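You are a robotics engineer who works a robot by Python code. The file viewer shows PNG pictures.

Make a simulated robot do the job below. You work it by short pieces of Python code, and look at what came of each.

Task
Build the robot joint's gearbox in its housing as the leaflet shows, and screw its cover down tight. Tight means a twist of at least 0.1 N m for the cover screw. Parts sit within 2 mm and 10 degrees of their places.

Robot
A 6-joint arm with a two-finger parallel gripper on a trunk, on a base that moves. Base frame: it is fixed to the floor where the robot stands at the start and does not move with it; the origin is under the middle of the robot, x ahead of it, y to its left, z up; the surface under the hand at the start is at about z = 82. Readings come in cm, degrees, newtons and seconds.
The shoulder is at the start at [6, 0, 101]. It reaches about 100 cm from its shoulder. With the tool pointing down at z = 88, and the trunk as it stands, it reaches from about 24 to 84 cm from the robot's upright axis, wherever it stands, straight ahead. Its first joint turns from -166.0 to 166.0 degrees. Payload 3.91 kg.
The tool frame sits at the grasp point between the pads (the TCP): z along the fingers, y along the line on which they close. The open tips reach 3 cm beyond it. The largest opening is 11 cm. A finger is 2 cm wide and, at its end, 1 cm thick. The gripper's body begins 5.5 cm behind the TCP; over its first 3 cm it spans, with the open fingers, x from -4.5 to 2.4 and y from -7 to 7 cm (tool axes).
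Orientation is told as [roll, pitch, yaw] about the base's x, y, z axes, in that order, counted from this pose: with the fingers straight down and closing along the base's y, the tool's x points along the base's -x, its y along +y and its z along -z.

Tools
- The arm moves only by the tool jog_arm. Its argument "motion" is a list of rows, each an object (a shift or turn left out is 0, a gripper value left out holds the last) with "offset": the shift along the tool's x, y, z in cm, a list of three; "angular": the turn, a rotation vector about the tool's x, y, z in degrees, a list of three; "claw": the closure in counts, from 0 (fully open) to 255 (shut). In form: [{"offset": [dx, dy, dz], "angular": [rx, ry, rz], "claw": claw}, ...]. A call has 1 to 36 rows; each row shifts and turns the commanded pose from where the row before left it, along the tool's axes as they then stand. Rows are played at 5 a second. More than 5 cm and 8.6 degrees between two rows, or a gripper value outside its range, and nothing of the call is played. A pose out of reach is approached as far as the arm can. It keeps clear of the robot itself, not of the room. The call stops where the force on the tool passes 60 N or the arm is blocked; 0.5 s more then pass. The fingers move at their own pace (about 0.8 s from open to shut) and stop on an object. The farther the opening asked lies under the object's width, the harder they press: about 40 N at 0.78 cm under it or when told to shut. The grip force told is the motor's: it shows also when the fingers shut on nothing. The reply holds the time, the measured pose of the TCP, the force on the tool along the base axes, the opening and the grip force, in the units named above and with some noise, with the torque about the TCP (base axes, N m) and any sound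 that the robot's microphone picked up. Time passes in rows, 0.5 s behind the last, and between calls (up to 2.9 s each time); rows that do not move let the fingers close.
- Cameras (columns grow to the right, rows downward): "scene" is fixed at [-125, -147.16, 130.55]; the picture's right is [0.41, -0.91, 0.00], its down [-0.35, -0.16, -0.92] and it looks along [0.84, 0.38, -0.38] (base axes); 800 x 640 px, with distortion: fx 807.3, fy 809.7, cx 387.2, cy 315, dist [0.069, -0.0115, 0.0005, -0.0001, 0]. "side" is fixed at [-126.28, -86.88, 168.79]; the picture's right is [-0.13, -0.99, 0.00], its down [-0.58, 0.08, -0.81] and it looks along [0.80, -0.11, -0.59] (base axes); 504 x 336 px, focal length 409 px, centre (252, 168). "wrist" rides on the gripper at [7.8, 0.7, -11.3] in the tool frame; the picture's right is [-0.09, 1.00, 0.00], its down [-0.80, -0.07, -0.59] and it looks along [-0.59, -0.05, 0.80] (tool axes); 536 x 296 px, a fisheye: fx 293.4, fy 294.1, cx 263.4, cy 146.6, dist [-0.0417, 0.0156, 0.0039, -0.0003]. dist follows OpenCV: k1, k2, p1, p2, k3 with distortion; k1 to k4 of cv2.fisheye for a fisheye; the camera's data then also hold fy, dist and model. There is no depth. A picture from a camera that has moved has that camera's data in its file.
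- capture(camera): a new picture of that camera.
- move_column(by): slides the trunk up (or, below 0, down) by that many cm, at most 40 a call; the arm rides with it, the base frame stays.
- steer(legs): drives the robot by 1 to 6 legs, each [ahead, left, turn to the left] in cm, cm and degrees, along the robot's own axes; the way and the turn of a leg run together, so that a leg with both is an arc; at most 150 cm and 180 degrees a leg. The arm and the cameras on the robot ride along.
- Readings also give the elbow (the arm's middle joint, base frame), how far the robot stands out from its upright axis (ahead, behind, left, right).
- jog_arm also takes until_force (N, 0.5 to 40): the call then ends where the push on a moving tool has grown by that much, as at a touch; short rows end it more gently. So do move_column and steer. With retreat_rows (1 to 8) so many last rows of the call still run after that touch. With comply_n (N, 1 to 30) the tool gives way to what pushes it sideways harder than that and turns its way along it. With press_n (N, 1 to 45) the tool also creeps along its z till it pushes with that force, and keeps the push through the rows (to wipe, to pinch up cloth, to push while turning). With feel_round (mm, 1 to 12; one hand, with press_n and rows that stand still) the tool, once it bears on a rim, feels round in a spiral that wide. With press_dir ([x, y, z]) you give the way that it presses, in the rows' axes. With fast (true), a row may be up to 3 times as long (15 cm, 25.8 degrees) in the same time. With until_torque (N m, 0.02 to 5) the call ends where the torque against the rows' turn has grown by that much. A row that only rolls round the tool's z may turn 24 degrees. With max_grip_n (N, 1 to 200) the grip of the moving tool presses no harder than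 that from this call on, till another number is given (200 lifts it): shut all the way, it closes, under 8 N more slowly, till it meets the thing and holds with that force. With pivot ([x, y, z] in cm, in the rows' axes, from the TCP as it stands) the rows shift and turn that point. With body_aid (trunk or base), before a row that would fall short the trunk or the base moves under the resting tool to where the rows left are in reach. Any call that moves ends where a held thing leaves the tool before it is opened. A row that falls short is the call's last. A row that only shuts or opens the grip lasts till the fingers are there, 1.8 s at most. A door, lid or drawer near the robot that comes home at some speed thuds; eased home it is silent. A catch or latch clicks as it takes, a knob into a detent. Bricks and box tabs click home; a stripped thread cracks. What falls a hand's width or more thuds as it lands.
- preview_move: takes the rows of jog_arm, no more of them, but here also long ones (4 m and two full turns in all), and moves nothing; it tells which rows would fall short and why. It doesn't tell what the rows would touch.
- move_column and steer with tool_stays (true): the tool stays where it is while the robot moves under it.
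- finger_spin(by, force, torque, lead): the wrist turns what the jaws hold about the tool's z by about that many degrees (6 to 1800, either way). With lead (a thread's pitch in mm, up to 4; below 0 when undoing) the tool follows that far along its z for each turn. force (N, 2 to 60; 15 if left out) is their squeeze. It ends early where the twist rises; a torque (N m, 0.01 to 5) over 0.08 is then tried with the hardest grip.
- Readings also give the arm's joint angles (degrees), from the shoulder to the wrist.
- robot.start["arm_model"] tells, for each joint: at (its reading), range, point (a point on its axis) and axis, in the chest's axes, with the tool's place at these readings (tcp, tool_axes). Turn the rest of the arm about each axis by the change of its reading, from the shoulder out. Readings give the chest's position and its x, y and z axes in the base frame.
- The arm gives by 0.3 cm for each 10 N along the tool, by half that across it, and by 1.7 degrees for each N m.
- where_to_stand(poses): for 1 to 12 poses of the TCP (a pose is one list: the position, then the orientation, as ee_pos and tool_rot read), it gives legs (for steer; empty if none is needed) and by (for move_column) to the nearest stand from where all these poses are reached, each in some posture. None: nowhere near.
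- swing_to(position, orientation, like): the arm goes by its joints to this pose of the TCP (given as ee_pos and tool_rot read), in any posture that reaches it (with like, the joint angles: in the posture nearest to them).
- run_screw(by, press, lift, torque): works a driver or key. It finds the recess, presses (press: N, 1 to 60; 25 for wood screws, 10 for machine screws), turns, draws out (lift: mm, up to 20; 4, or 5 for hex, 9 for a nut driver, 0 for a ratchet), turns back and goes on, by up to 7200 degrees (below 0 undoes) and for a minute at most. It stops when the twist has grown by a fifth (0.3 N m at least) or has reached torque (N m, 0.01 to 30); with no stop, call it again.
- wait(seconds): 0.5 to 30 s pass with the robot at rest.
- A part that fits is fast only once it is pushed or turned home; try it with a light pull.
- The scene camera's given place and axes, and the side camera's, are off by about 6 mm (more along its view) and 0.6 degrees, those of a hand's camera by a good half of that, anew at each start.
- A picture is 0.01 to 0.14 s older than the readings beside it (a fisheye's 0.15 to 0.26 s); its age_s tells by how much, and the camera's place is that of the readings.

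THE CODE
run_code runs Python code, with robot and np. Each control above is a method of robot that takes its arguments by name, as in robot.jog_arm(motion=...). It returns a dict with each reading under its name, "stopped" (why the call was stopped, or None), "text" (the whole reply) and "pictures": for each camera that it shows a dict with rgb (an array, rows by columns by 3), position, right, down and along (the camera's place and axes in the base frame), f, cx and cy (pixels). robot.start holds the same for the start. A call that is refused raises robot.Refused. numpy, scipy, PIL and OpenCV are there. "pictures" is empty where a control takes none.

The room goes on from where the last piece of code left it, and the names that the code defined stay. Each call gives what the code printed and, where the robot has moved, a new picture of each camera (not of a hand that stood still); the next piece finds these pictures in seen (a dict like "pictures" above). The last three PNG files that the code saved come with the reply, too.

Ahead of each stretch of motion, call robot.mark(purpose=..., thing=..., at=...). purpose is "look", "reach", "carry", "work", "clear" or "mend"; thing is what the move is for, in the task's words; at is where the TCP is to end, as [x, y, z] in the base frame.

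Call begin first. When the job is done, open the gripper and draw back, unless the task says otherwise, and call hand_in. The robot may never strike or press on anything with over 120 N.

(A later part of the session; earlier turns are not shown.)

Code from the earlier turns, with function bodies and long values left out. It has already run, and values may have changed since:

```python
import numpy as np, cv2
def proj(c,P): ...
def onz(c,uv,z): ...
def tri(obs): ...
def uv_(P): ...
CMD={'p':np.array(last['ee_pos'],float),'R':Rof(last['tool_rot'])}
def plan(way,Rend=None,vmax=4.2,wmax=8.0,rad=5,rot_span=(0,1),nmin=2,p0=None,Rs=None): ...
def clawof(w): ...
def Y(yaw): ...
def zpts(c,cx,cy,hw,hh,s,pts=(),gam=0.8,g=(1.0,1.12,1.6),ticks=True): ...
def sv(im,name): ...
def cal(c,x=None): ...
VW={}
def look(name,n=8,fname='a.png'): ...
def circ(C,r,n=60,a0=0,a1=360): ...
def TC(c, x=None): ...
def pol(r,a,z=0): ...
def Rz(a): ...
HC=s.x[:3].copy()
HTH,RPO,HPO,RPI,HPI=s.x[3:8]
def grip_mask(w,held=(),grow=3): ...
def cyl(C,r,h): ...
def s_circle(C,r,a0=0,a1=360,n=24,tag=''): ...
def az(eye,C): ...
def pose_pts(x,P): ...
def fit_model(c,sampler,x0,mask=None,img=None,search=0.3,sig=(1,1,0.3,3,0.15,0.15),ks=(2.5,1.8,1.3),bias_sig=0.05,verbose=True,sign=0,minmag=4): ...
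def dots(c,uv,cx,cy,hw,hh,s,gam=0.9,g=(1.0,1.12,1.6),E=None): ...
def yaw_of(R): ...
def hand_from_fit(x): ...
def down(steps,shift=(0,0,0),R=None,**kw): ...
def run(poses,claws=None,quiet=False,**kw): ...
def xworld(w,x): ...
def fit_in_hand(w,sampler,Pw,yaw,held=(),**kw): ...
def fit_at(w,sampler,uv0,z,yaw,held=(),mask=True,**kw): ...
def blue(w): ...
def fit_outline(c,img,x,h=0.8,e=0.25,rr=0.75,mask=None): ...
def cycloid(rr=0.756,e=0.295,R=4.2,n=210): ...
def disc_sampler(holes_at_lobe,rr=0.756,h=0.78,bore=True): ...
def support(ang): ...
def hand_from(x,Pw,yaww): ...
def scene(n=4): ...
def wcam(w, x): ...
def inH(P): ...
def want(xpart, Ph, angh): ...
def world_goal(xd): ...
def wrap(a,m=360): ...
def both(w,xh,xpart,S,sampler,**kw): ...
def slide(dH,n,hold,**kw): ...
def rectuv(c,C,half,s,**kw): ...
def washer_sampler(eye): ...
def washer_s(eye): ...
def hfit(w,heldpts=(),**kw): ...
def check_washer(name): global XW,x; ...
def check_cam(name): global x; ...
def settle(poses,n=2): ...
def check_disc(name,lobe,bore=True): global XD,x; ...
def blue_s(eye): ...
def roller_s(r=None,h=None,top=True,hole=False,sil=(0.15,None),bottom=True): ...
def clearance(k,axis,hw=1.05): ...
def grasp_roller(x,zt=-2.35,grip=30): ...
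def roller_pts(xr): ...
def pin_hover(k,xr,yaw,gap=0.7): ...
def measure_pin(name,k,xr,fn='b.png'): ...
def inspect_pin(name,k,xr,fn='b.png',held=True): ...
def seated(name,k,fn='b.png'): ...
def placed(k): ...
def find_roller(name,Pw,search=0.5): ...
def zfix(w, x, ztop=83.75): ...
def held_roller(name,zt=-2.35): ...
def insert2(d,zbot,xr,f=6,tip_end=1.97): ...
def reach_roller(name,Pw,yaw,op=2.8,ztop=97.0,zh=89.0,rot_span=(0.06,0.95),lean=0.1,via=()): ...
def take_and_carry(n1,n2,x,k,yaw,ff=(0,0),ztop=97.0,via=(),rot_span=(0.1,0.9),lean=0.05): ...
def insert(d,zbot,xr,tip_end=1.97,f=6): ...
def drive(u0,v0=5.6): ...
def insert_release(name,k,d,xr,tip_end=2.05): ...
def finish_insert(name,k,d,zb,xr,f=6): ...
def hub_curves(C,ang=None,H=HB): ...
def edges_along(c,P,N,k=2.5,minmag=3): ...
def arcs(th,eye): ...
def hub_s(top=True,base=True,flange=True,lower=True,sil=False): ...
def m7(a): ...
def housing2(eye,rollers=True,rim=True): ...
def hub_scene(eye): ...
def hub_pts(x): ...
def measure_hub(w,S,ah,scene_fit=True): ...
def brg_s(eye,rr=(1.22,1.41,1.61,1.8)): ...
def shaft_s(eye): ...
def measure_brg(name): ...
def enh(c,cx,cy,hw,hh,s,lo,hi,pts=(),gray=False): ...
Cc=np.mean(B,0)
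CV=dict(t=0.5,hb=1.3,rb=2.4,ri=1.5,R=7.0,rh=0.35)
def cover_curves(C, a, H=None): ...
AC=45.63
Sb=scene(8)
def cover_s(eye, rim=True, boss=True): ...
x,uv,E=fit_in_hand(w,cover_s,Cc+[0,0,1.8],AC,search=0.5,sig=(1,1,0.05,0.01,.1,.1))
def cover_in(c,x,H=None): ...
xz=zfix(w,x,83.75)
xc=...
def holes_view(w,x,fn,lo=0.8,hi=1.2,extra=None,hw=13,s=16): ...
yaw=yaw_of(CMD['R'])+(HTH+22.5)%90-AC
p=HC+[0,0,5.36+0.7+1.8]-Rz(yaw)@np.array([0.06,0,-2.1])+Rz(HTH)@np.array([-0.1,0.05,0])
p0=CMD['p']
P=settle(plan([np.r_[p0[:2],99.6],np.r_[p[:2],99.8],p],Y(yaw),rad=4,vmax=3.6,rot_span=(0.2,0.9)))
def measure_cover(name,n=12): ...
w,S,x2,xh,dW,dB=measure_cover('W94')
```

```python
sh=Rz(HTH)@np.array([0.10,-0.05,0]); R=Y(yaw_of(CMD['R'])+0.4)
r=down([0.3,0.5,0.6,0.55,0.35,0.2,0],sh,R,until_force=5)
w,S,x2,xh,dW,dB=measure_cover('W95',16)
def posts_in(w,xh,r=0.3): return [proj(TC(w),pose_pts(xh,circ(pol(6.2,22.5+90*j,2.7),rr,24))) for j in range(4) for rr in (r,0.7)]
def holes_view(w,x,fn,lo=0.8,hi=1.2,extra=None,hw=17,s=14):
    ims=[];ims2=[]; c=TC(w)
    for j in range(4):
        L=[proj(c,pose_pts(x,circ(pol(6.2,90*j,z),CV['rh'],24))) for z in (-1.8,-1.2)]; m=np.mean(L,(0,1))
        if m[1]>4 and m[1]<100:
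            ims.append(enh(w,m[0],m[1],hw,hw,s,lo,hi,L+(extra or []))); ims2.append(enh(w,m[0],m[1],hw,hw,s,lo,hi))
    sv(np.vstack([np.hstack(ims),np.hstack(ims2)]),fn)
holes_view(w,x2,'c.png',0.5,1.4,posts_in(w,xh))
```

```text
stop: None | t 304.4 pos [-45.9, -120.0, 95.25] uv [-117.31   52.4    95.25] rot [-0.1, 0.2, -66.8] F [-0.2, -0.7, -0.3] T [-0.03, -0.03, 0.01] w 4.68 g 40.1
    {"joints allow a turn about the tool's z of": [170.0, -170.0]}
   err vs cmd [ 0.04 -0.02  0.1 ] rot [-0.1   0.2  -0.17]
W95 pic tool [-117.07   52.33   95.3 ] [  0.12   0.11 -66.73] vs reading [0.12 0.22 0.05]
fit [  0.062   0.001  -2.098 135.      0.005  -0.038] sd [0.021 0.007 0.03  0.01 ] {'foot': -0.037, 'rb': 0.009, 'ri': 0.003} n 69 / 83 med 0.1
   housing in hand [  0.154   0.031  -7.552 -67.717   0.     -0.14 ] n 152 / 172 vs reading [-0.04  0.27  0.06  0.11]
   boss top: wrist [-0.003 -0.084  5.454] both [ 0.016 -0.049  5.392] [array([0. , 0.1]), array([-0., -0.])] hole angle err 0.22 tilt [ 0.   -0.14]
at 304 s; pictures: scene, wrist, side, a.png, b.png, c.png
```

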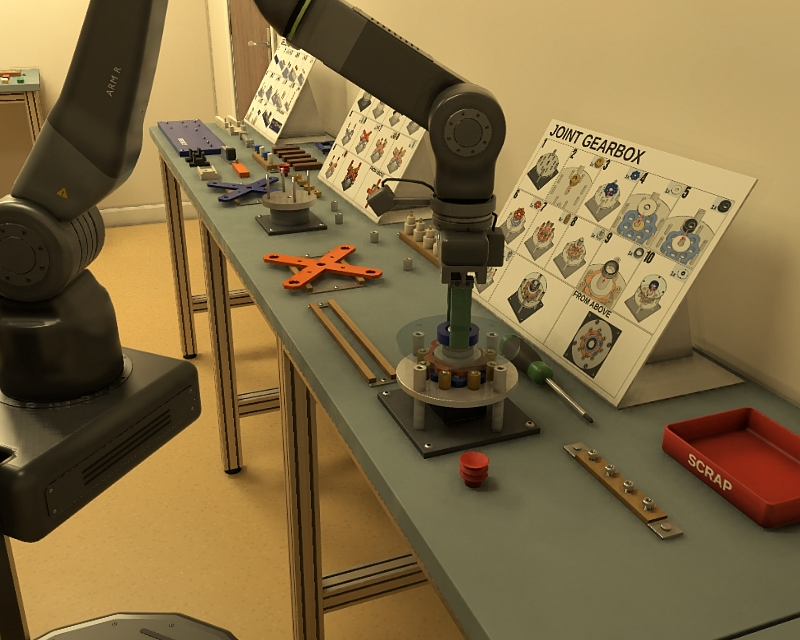

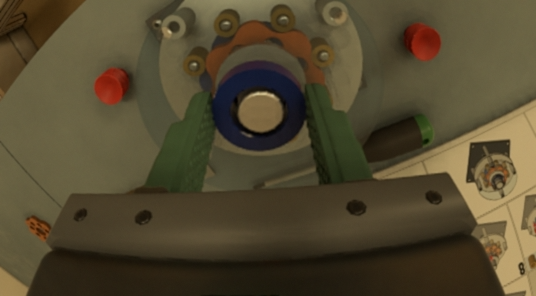

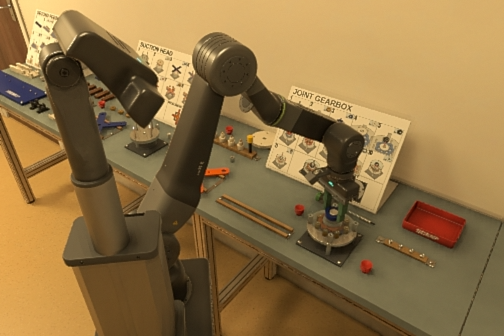

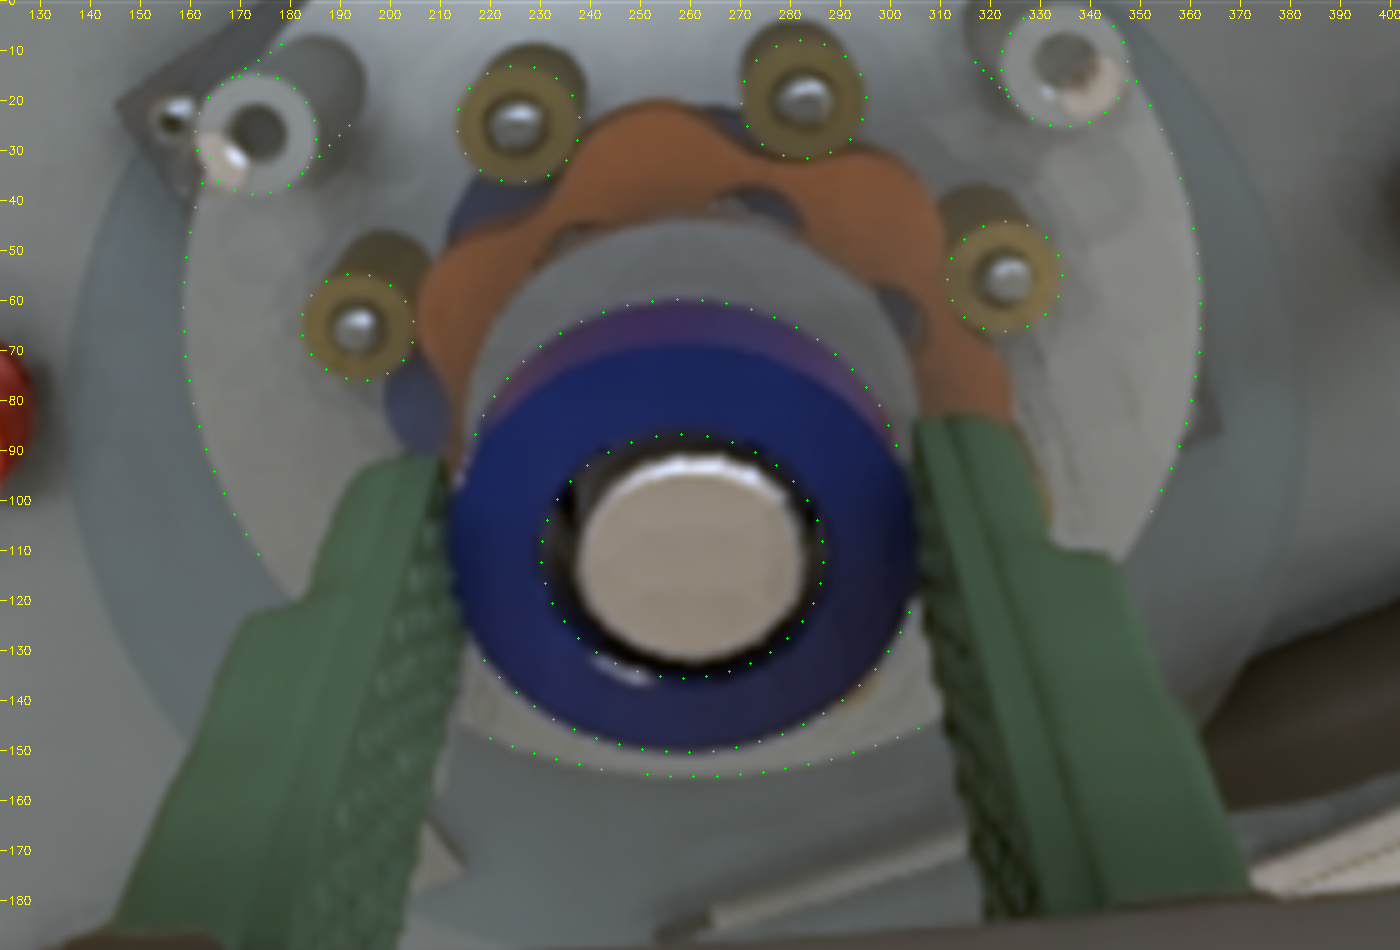

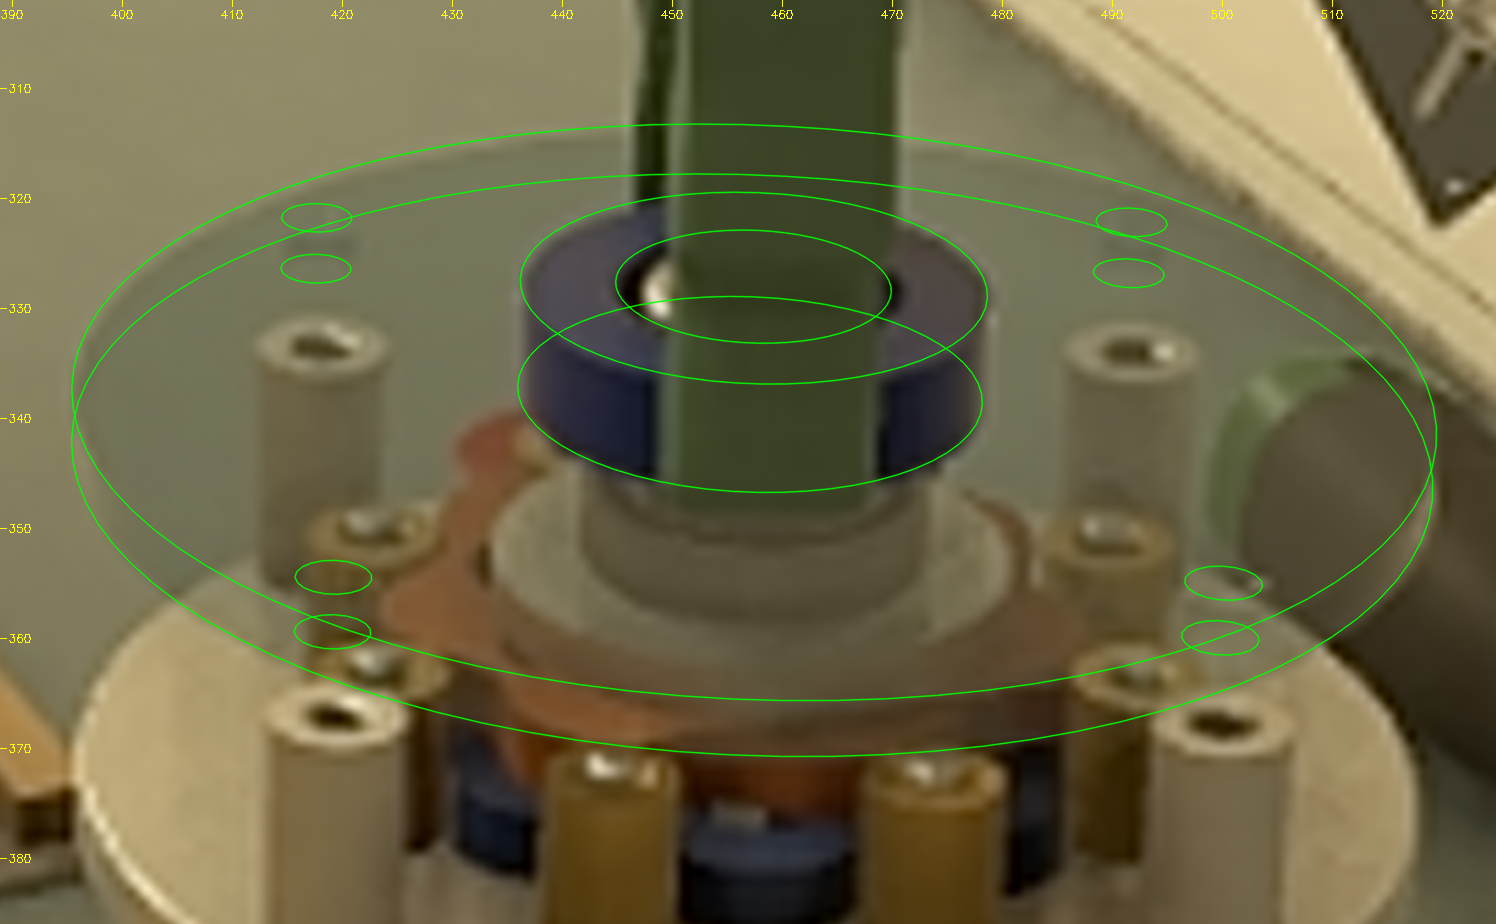

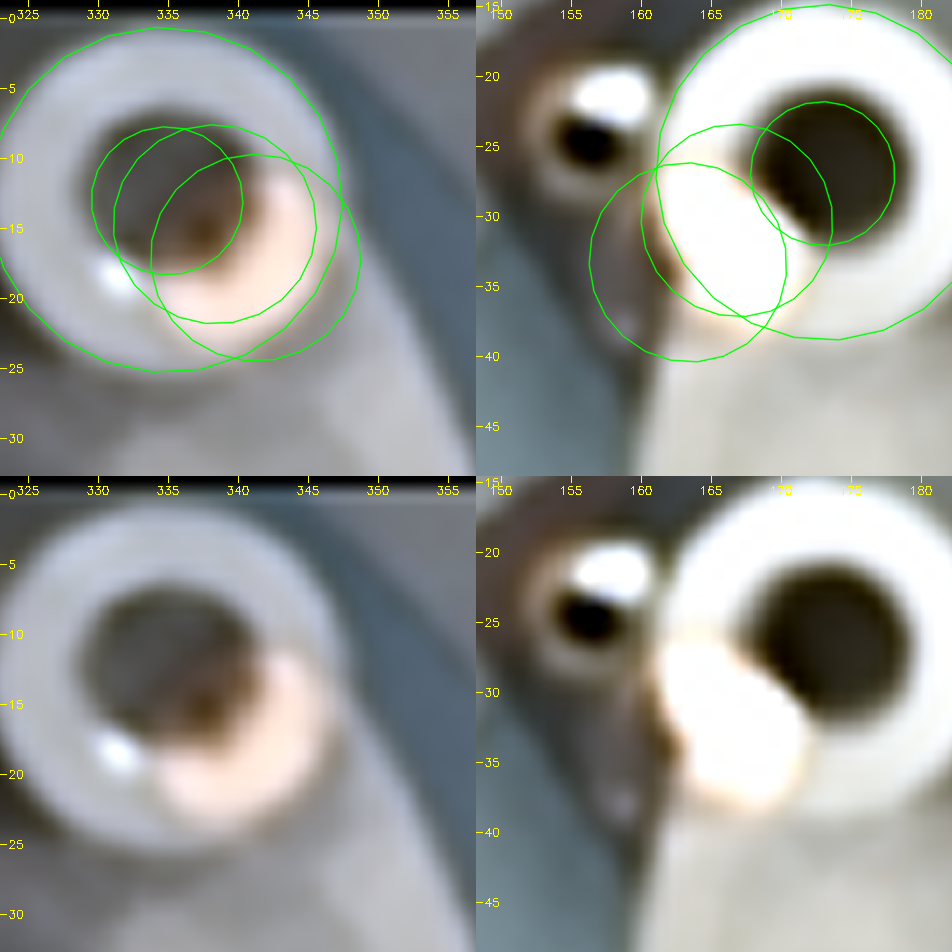

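```python
sh=Rz(HTH)@np.array([-0.04,0.055,0]); z0=CMD['p'][2]
r=down([0.08,0.15,0.15,0.15,0.15,0.15,0.15,0.15,0.1],sh,until_force=6); print('went',z0-r['ee_pos'][2])
w,S,x2,xh,dW,dB=measure_cover('W96',16)
holes_view(w,x2,'c.png',0.3,1.6,posts_in(w,xh))
```

```text
stop: stopped in row 9: the force on the tool changed by as much as was asked; the commanded pose now lies on the row's line, as far along as the tool got | t 306.8 pos [-45.9, -119.85, 94.34] uv [-117.2    52.29   94.34] rot [0.0, 0.2, -66.8] F [-0.9, 0.2, 0.5] T [0.02, -0.01, -0.02] w 4.68 g 40.1
    {"joints allow a turn about the tool's z of": [170.0, -170.0], 'stopped in row 9': "the force on the tool changed by as much as was asked; the commanded pose now lies on the row's line, as far along as the tool got"}
went 0.8118716256041836
W96 pic tool [-117.18   52.26   94.51] [  0.01   0.16 -66.75] vs reading [-0.    0.04  0.17]
fit [  0.079   0.002  -2.1   135.      0.003  -0.026] sd [0.024 0.006 0.03  0.01 ] {'foot': -0.026, 'rb': -0.004, 'ri': 0.042} n 67 / 83 med 0.09
   housing in hand [  0.165  -0.041  -6.647 -67.8     0.04   -0.101] n 162 / 188 vs reading [-0.05  0.06  0.17  0.  ]
   boss top: wrist [-0.072 -0.055  4.548] both [-0.059 -0.027  4.512] [array([0. , 0.2]), array([-0.1, -0. ])] hole angle err 0.3 tilt [ 0.04 -0.1 ]
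at 307 s; pictures: scene, wrist, side, a.png, b.png, c.png
```

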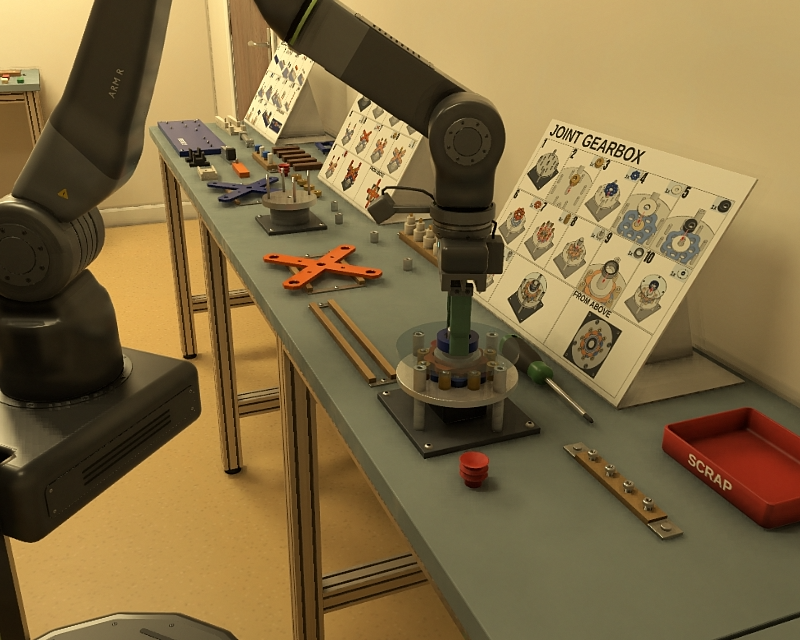

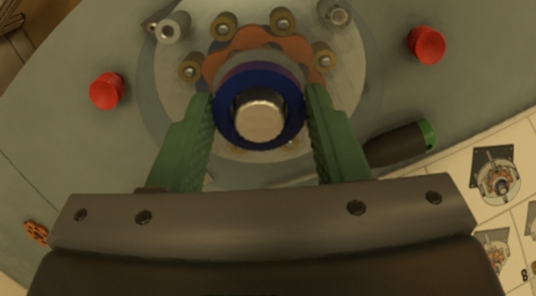

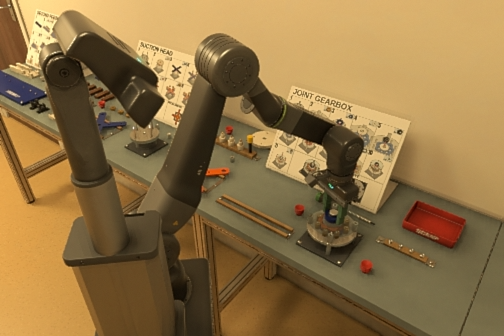

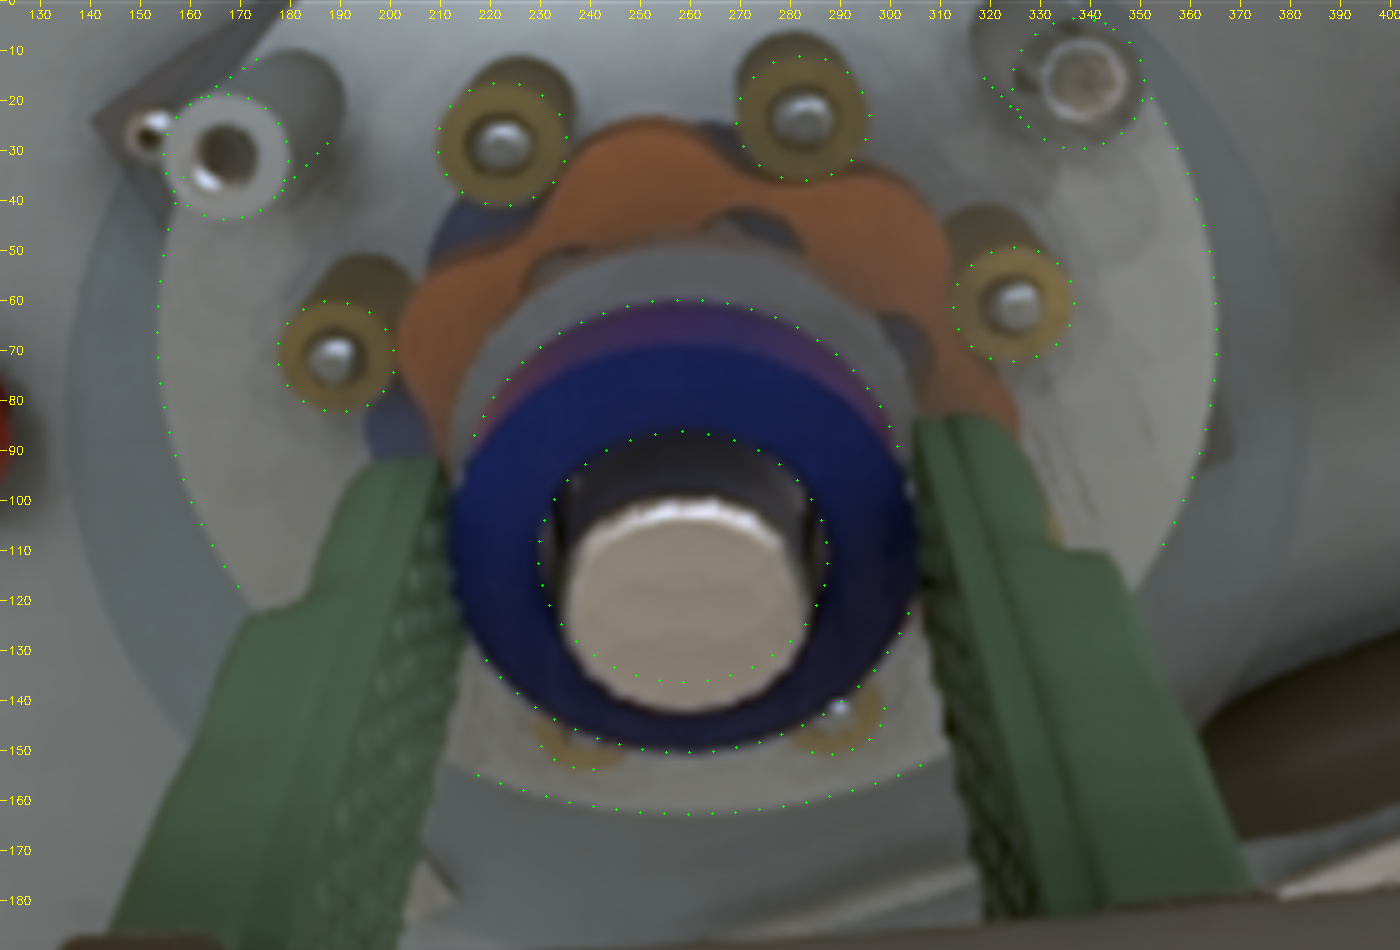

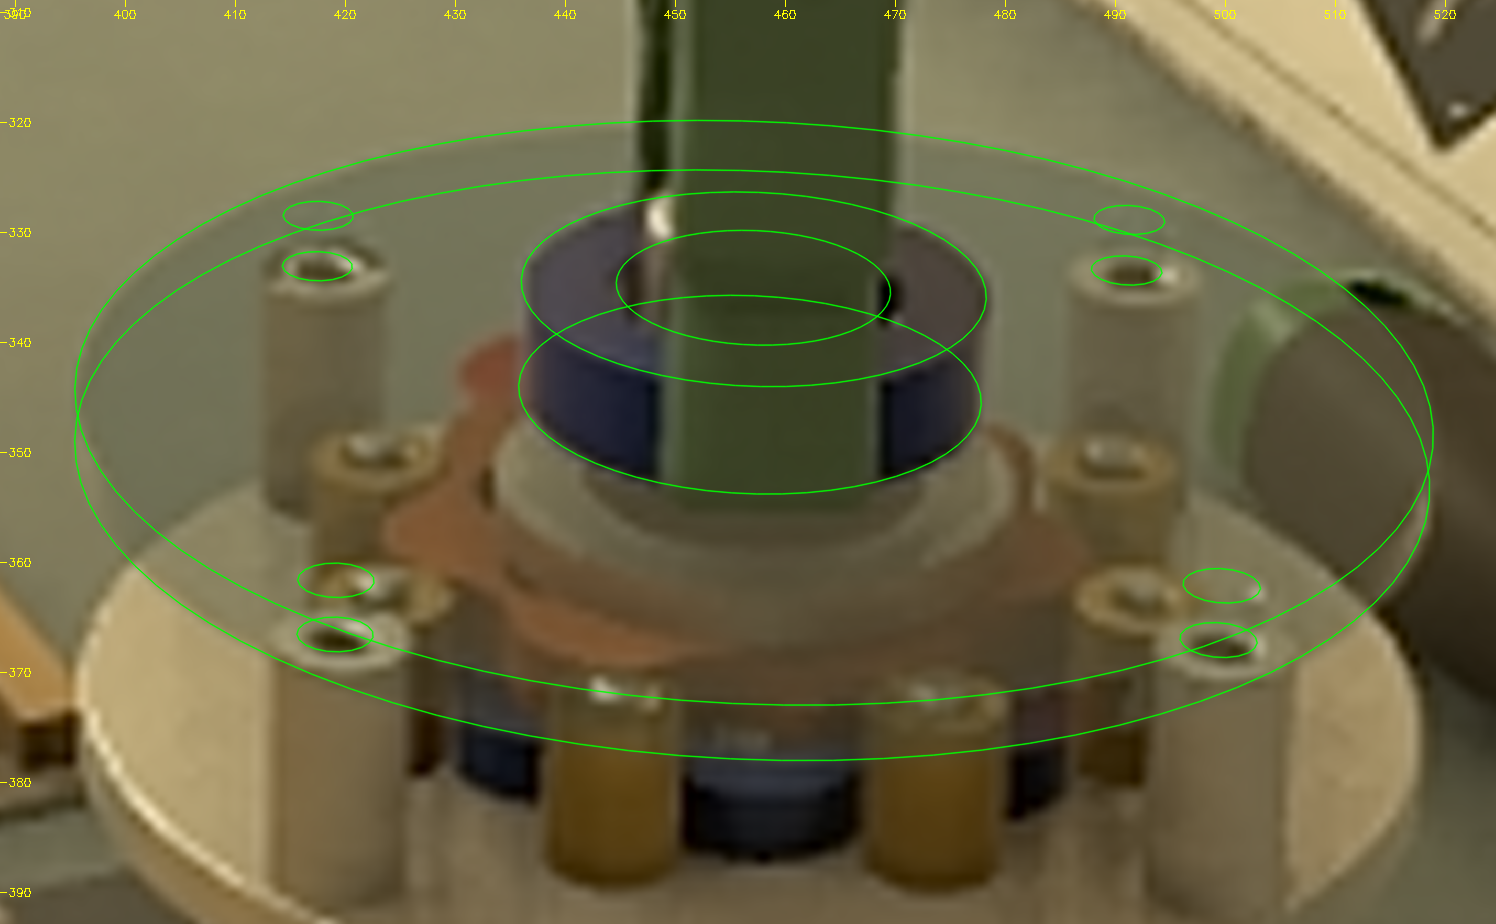

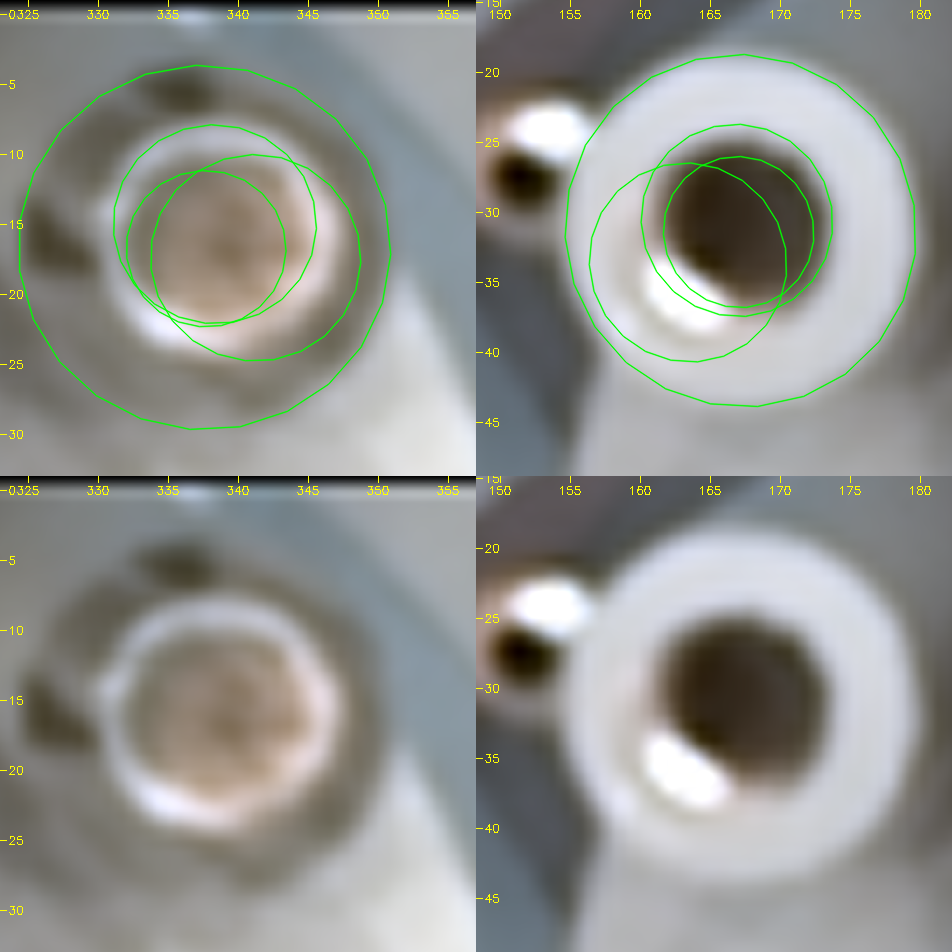

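```python
sh=Rz(HTH)@np.array([0.05,0.025,0])
r=down([0.02,0,0],sh)
w,S,x2,xh,dW,dB=measure_cover('W97',16)
holes_view(w,x2,'c.png',0.3,1.6,posts_in(w,xh))
```

```text
stop: None | t 307.4 pos [-45.91, -120.01, 94.35] uv [-117.32   52.4    94.35] rot [-0.1, 0.2, -66.8] F [-0.2, 0.7, -1.4] T [-0.01, -0.01, 0.02] w 4.68 g 40.2
    {'mean force': [0.28, 0.24, -1.05], "joints allow a turn about the tool's z of": [170.0, -170.0]}
   err vs cmd [ 0.01 -0.11  0.03] rot [-0.1  0.2  0. ]
W97 pic tool [-117.19   52.41   94.44] [  0.05   0.16 -66.87] vs reading [0.11 0.08 0.09]
fit [  0.078   0.003  -2.099 135.     -0.004  -0.027] sd [0.022 0.006 0.03  0.01 ] {'foot': -0.026, 'rb': -0.002, 'ri': 0.052} n 64 / 83 med 0.08
   housing in hand [  0.077  -0.011  -6.635 -67.78    0.063  -0.079] n 161 / 185 vs reading [-0.    0.14  0.11 -0.1 ]
   boss top: wrist [-0.015  0.014  4.536] both [-0.002  0.044  4.507] [array([0.1, 0.3]), array([-0.1,  0. ])] hole angle err 0.28 tilt [ 0.06 -0.08]
at 307 s; pictures: scene, wrist, side, a.png, b.png, c.png
```

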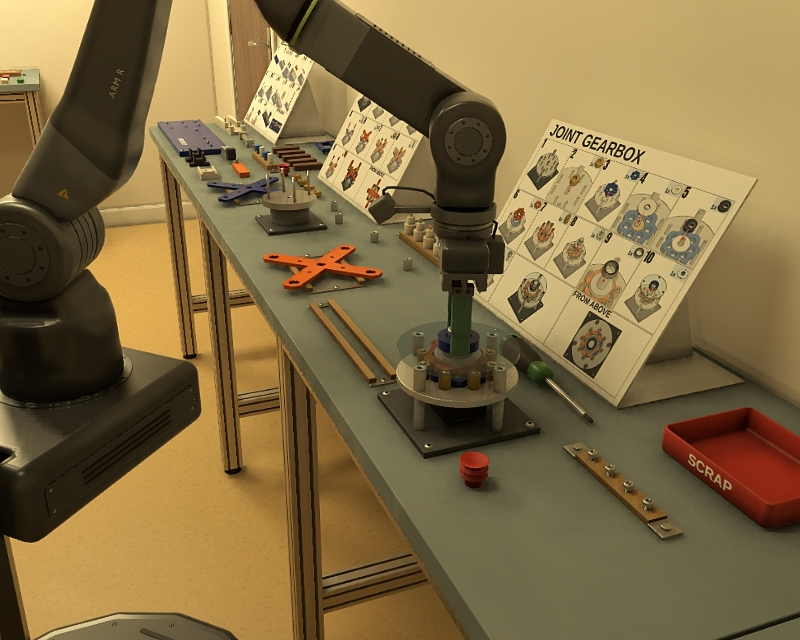

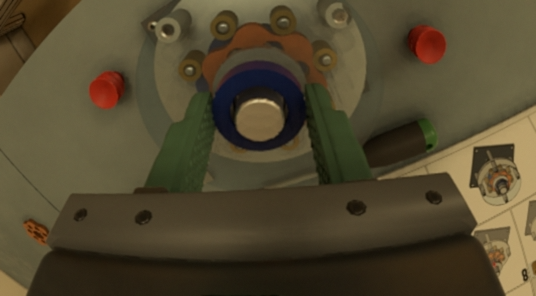

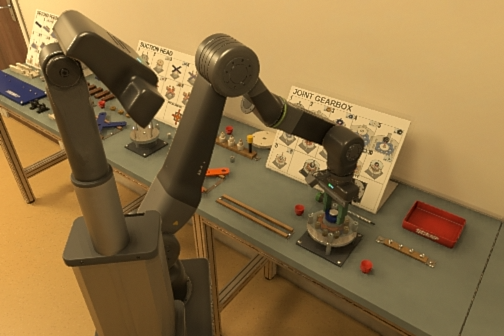

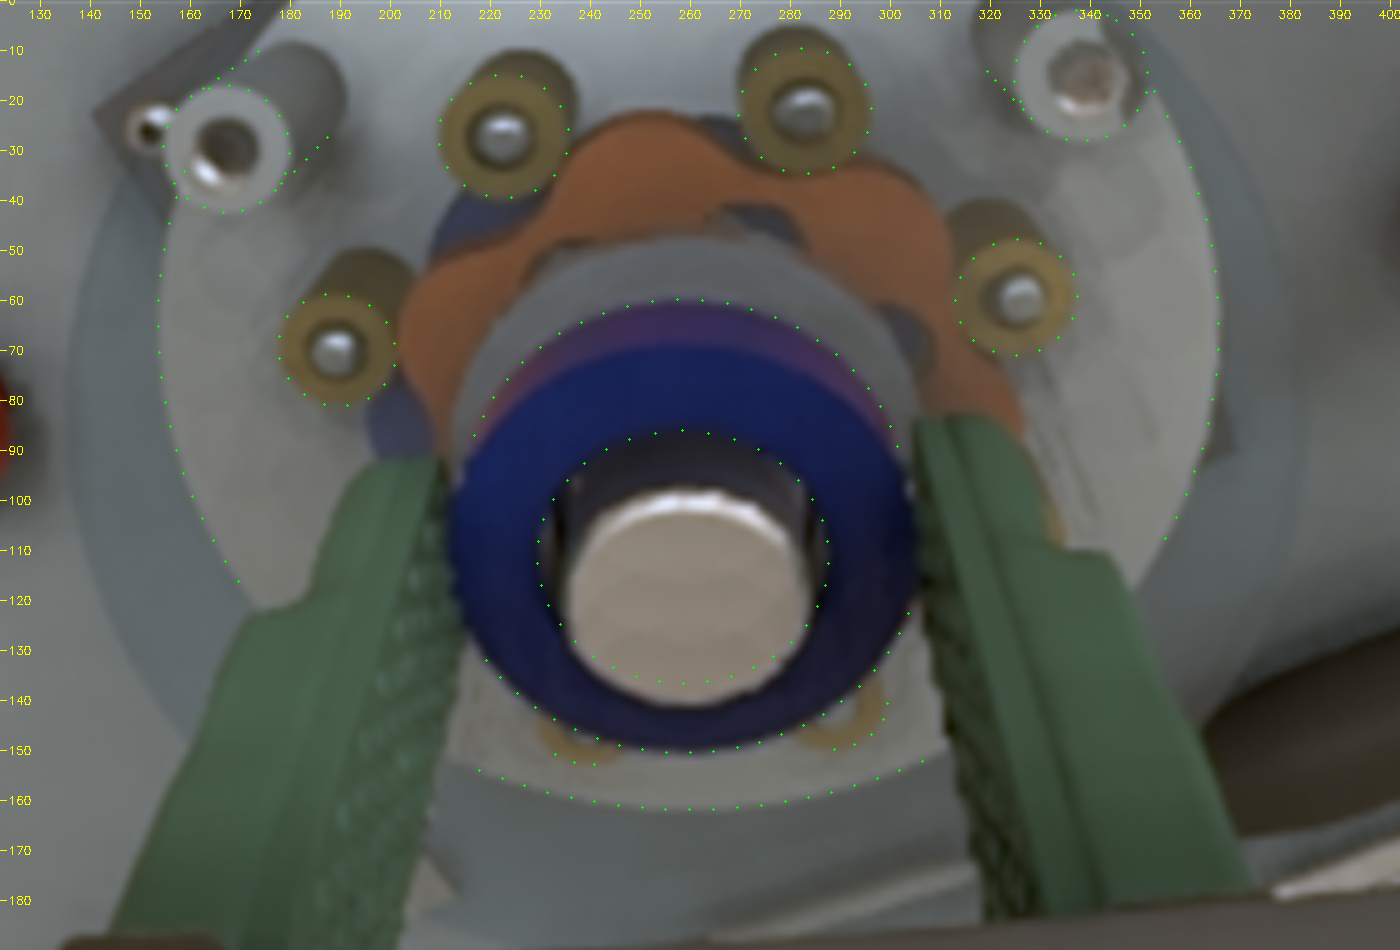

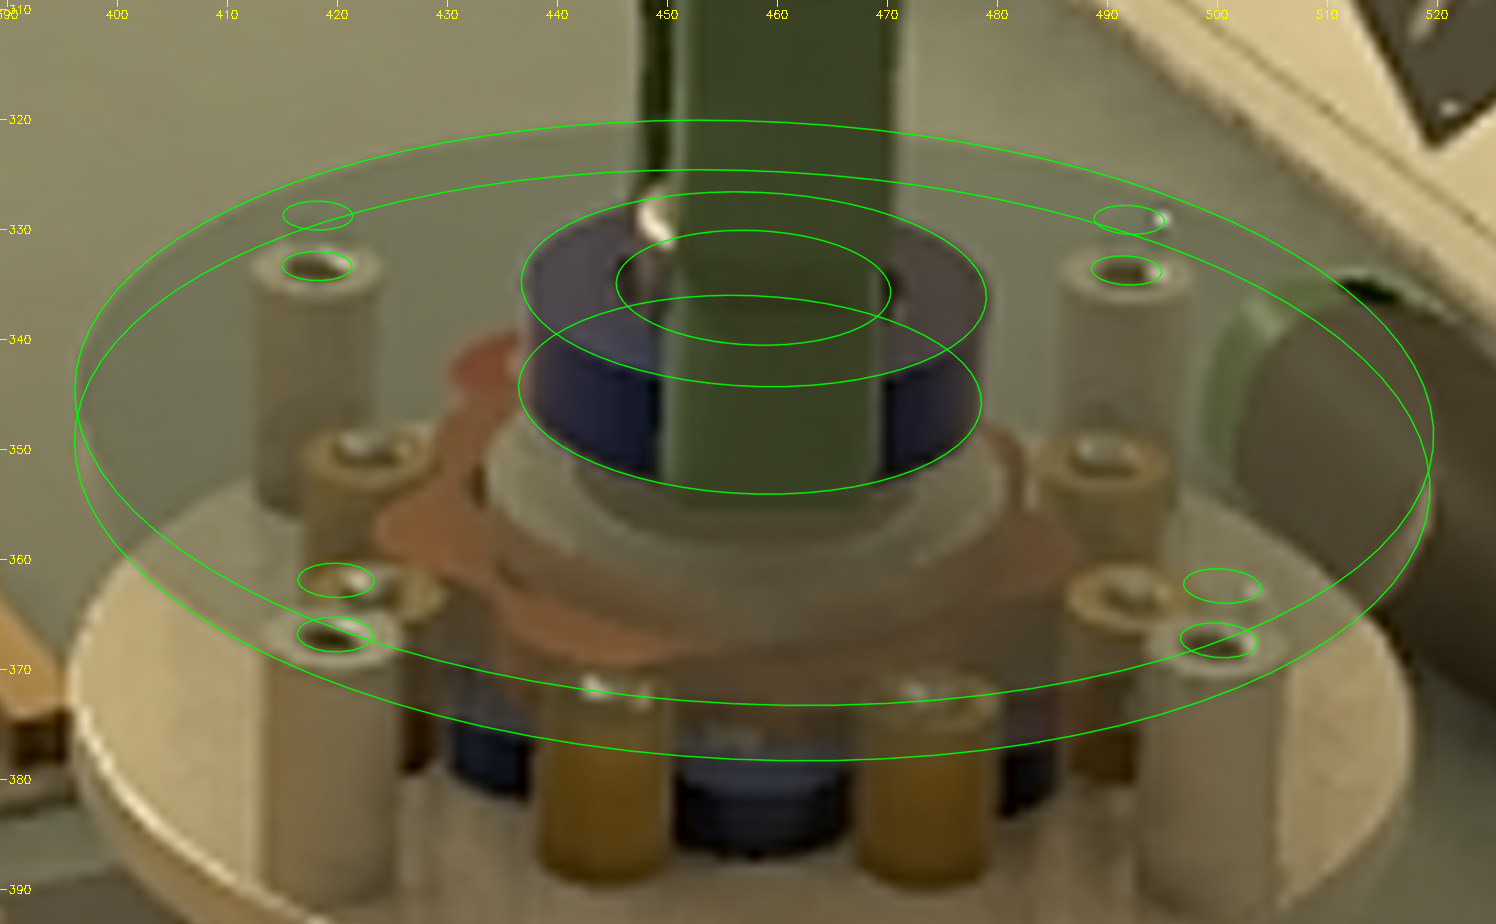

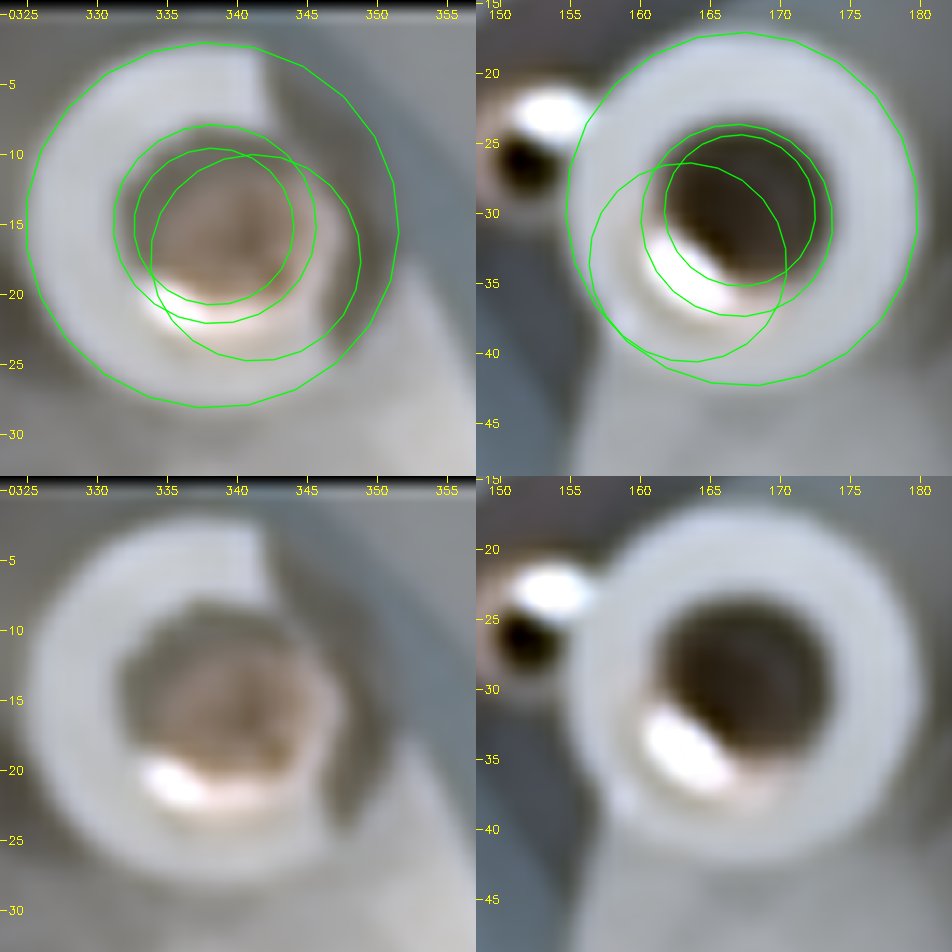

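```python
robot.mark(purpose='clear',thing='cover',at=[float(a) for a in CMD['p']])
run([(CMD['p'],CMD['R'])]*2,[clawof(5.8)]*2)
w,S,x2,xh,dW,dB=measure_cover('W98',16)
holes_view(w,x2,'c.png',0.3,1.6,posts_in(w,xh))
w3=VW['W93']; sv(zpts(w3,448,137,55,45,12),'a.png')
spx=[(592.3,451.6),(609.8,466.8),(628.2,483.0),(647.8,500.3)]
wpx=[(480.8,107.3),(449.3,137.2),(416,166.5)]
for a,b in zip(spx,wpx): P_,e=tri([(S,a),(cal(w3),b)]); print(uv_(P_),e)
for a in spx: print(uv_(onz(S,a,83.45)))
```

```text
stop: None | t 308.6 pos [-45.9, -119.99, 94.33] uv [-117.3    52.39   94.33] rot [-0.1, 0.3, -66.8] F [-0.1, 0.1, -0.4] T [-0.01, -0.05, 0.0] w 5.8 g 0.1
    {'mean force': [0.11, 0.25, -0.09], "joints allow a turn about the tool's z of": [170.0, -170.0]}
   err vs cmd [ 0.02 -0.09  0.01] rot [-0.1  0.3  0. ]
W98 pic tool [-117.17   52.4    94.42] [  0.07   0.21 -66.87] vs reading [0.11 0.08 0.09]
fit [  0.108  -0.032  -2.099 135.     -0.002  -0.025] sd [0.022 0.006 0.03  0.01 ] {'foot': -0.016, 'rb': -0.01, 'ri': 0.043} n 70 / 90 med 0.16
   housing in hand [  0.093  -0.027  -6.612 -67.806   0.021  -0.089] n 174 / 199 vs reading [-0.    0.14  0.12 -0.12]
   boss top: wrist [0.011 0.019 4.512] both [0.018 0.035 4.499] [array([0. , 0.2]), array([-0.1, -0. ])] hole angle err 0.31 tilt [ 0.02 -0.09]
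[-131.56   61.66   83.32] [array([ 0.1, -0.2]), array([-0.1, -0.2])]
[-134.62   61.69   83.38] [array([ 0.2, -0.4]), array([-0.4, -0.5])]
[-137.67   61.69   83.46] [array([ 0.5, -0.7]), array([-0.8, -0.9])]
[-131.74   61.51   83.45]
[-134.74   61.56   83.45]
[-137.74   61.59   83.45]
[-140.72   61.61   83.45]
at 309 s; pictures: scene, wrist, side, b.png, c.png, a.png
```

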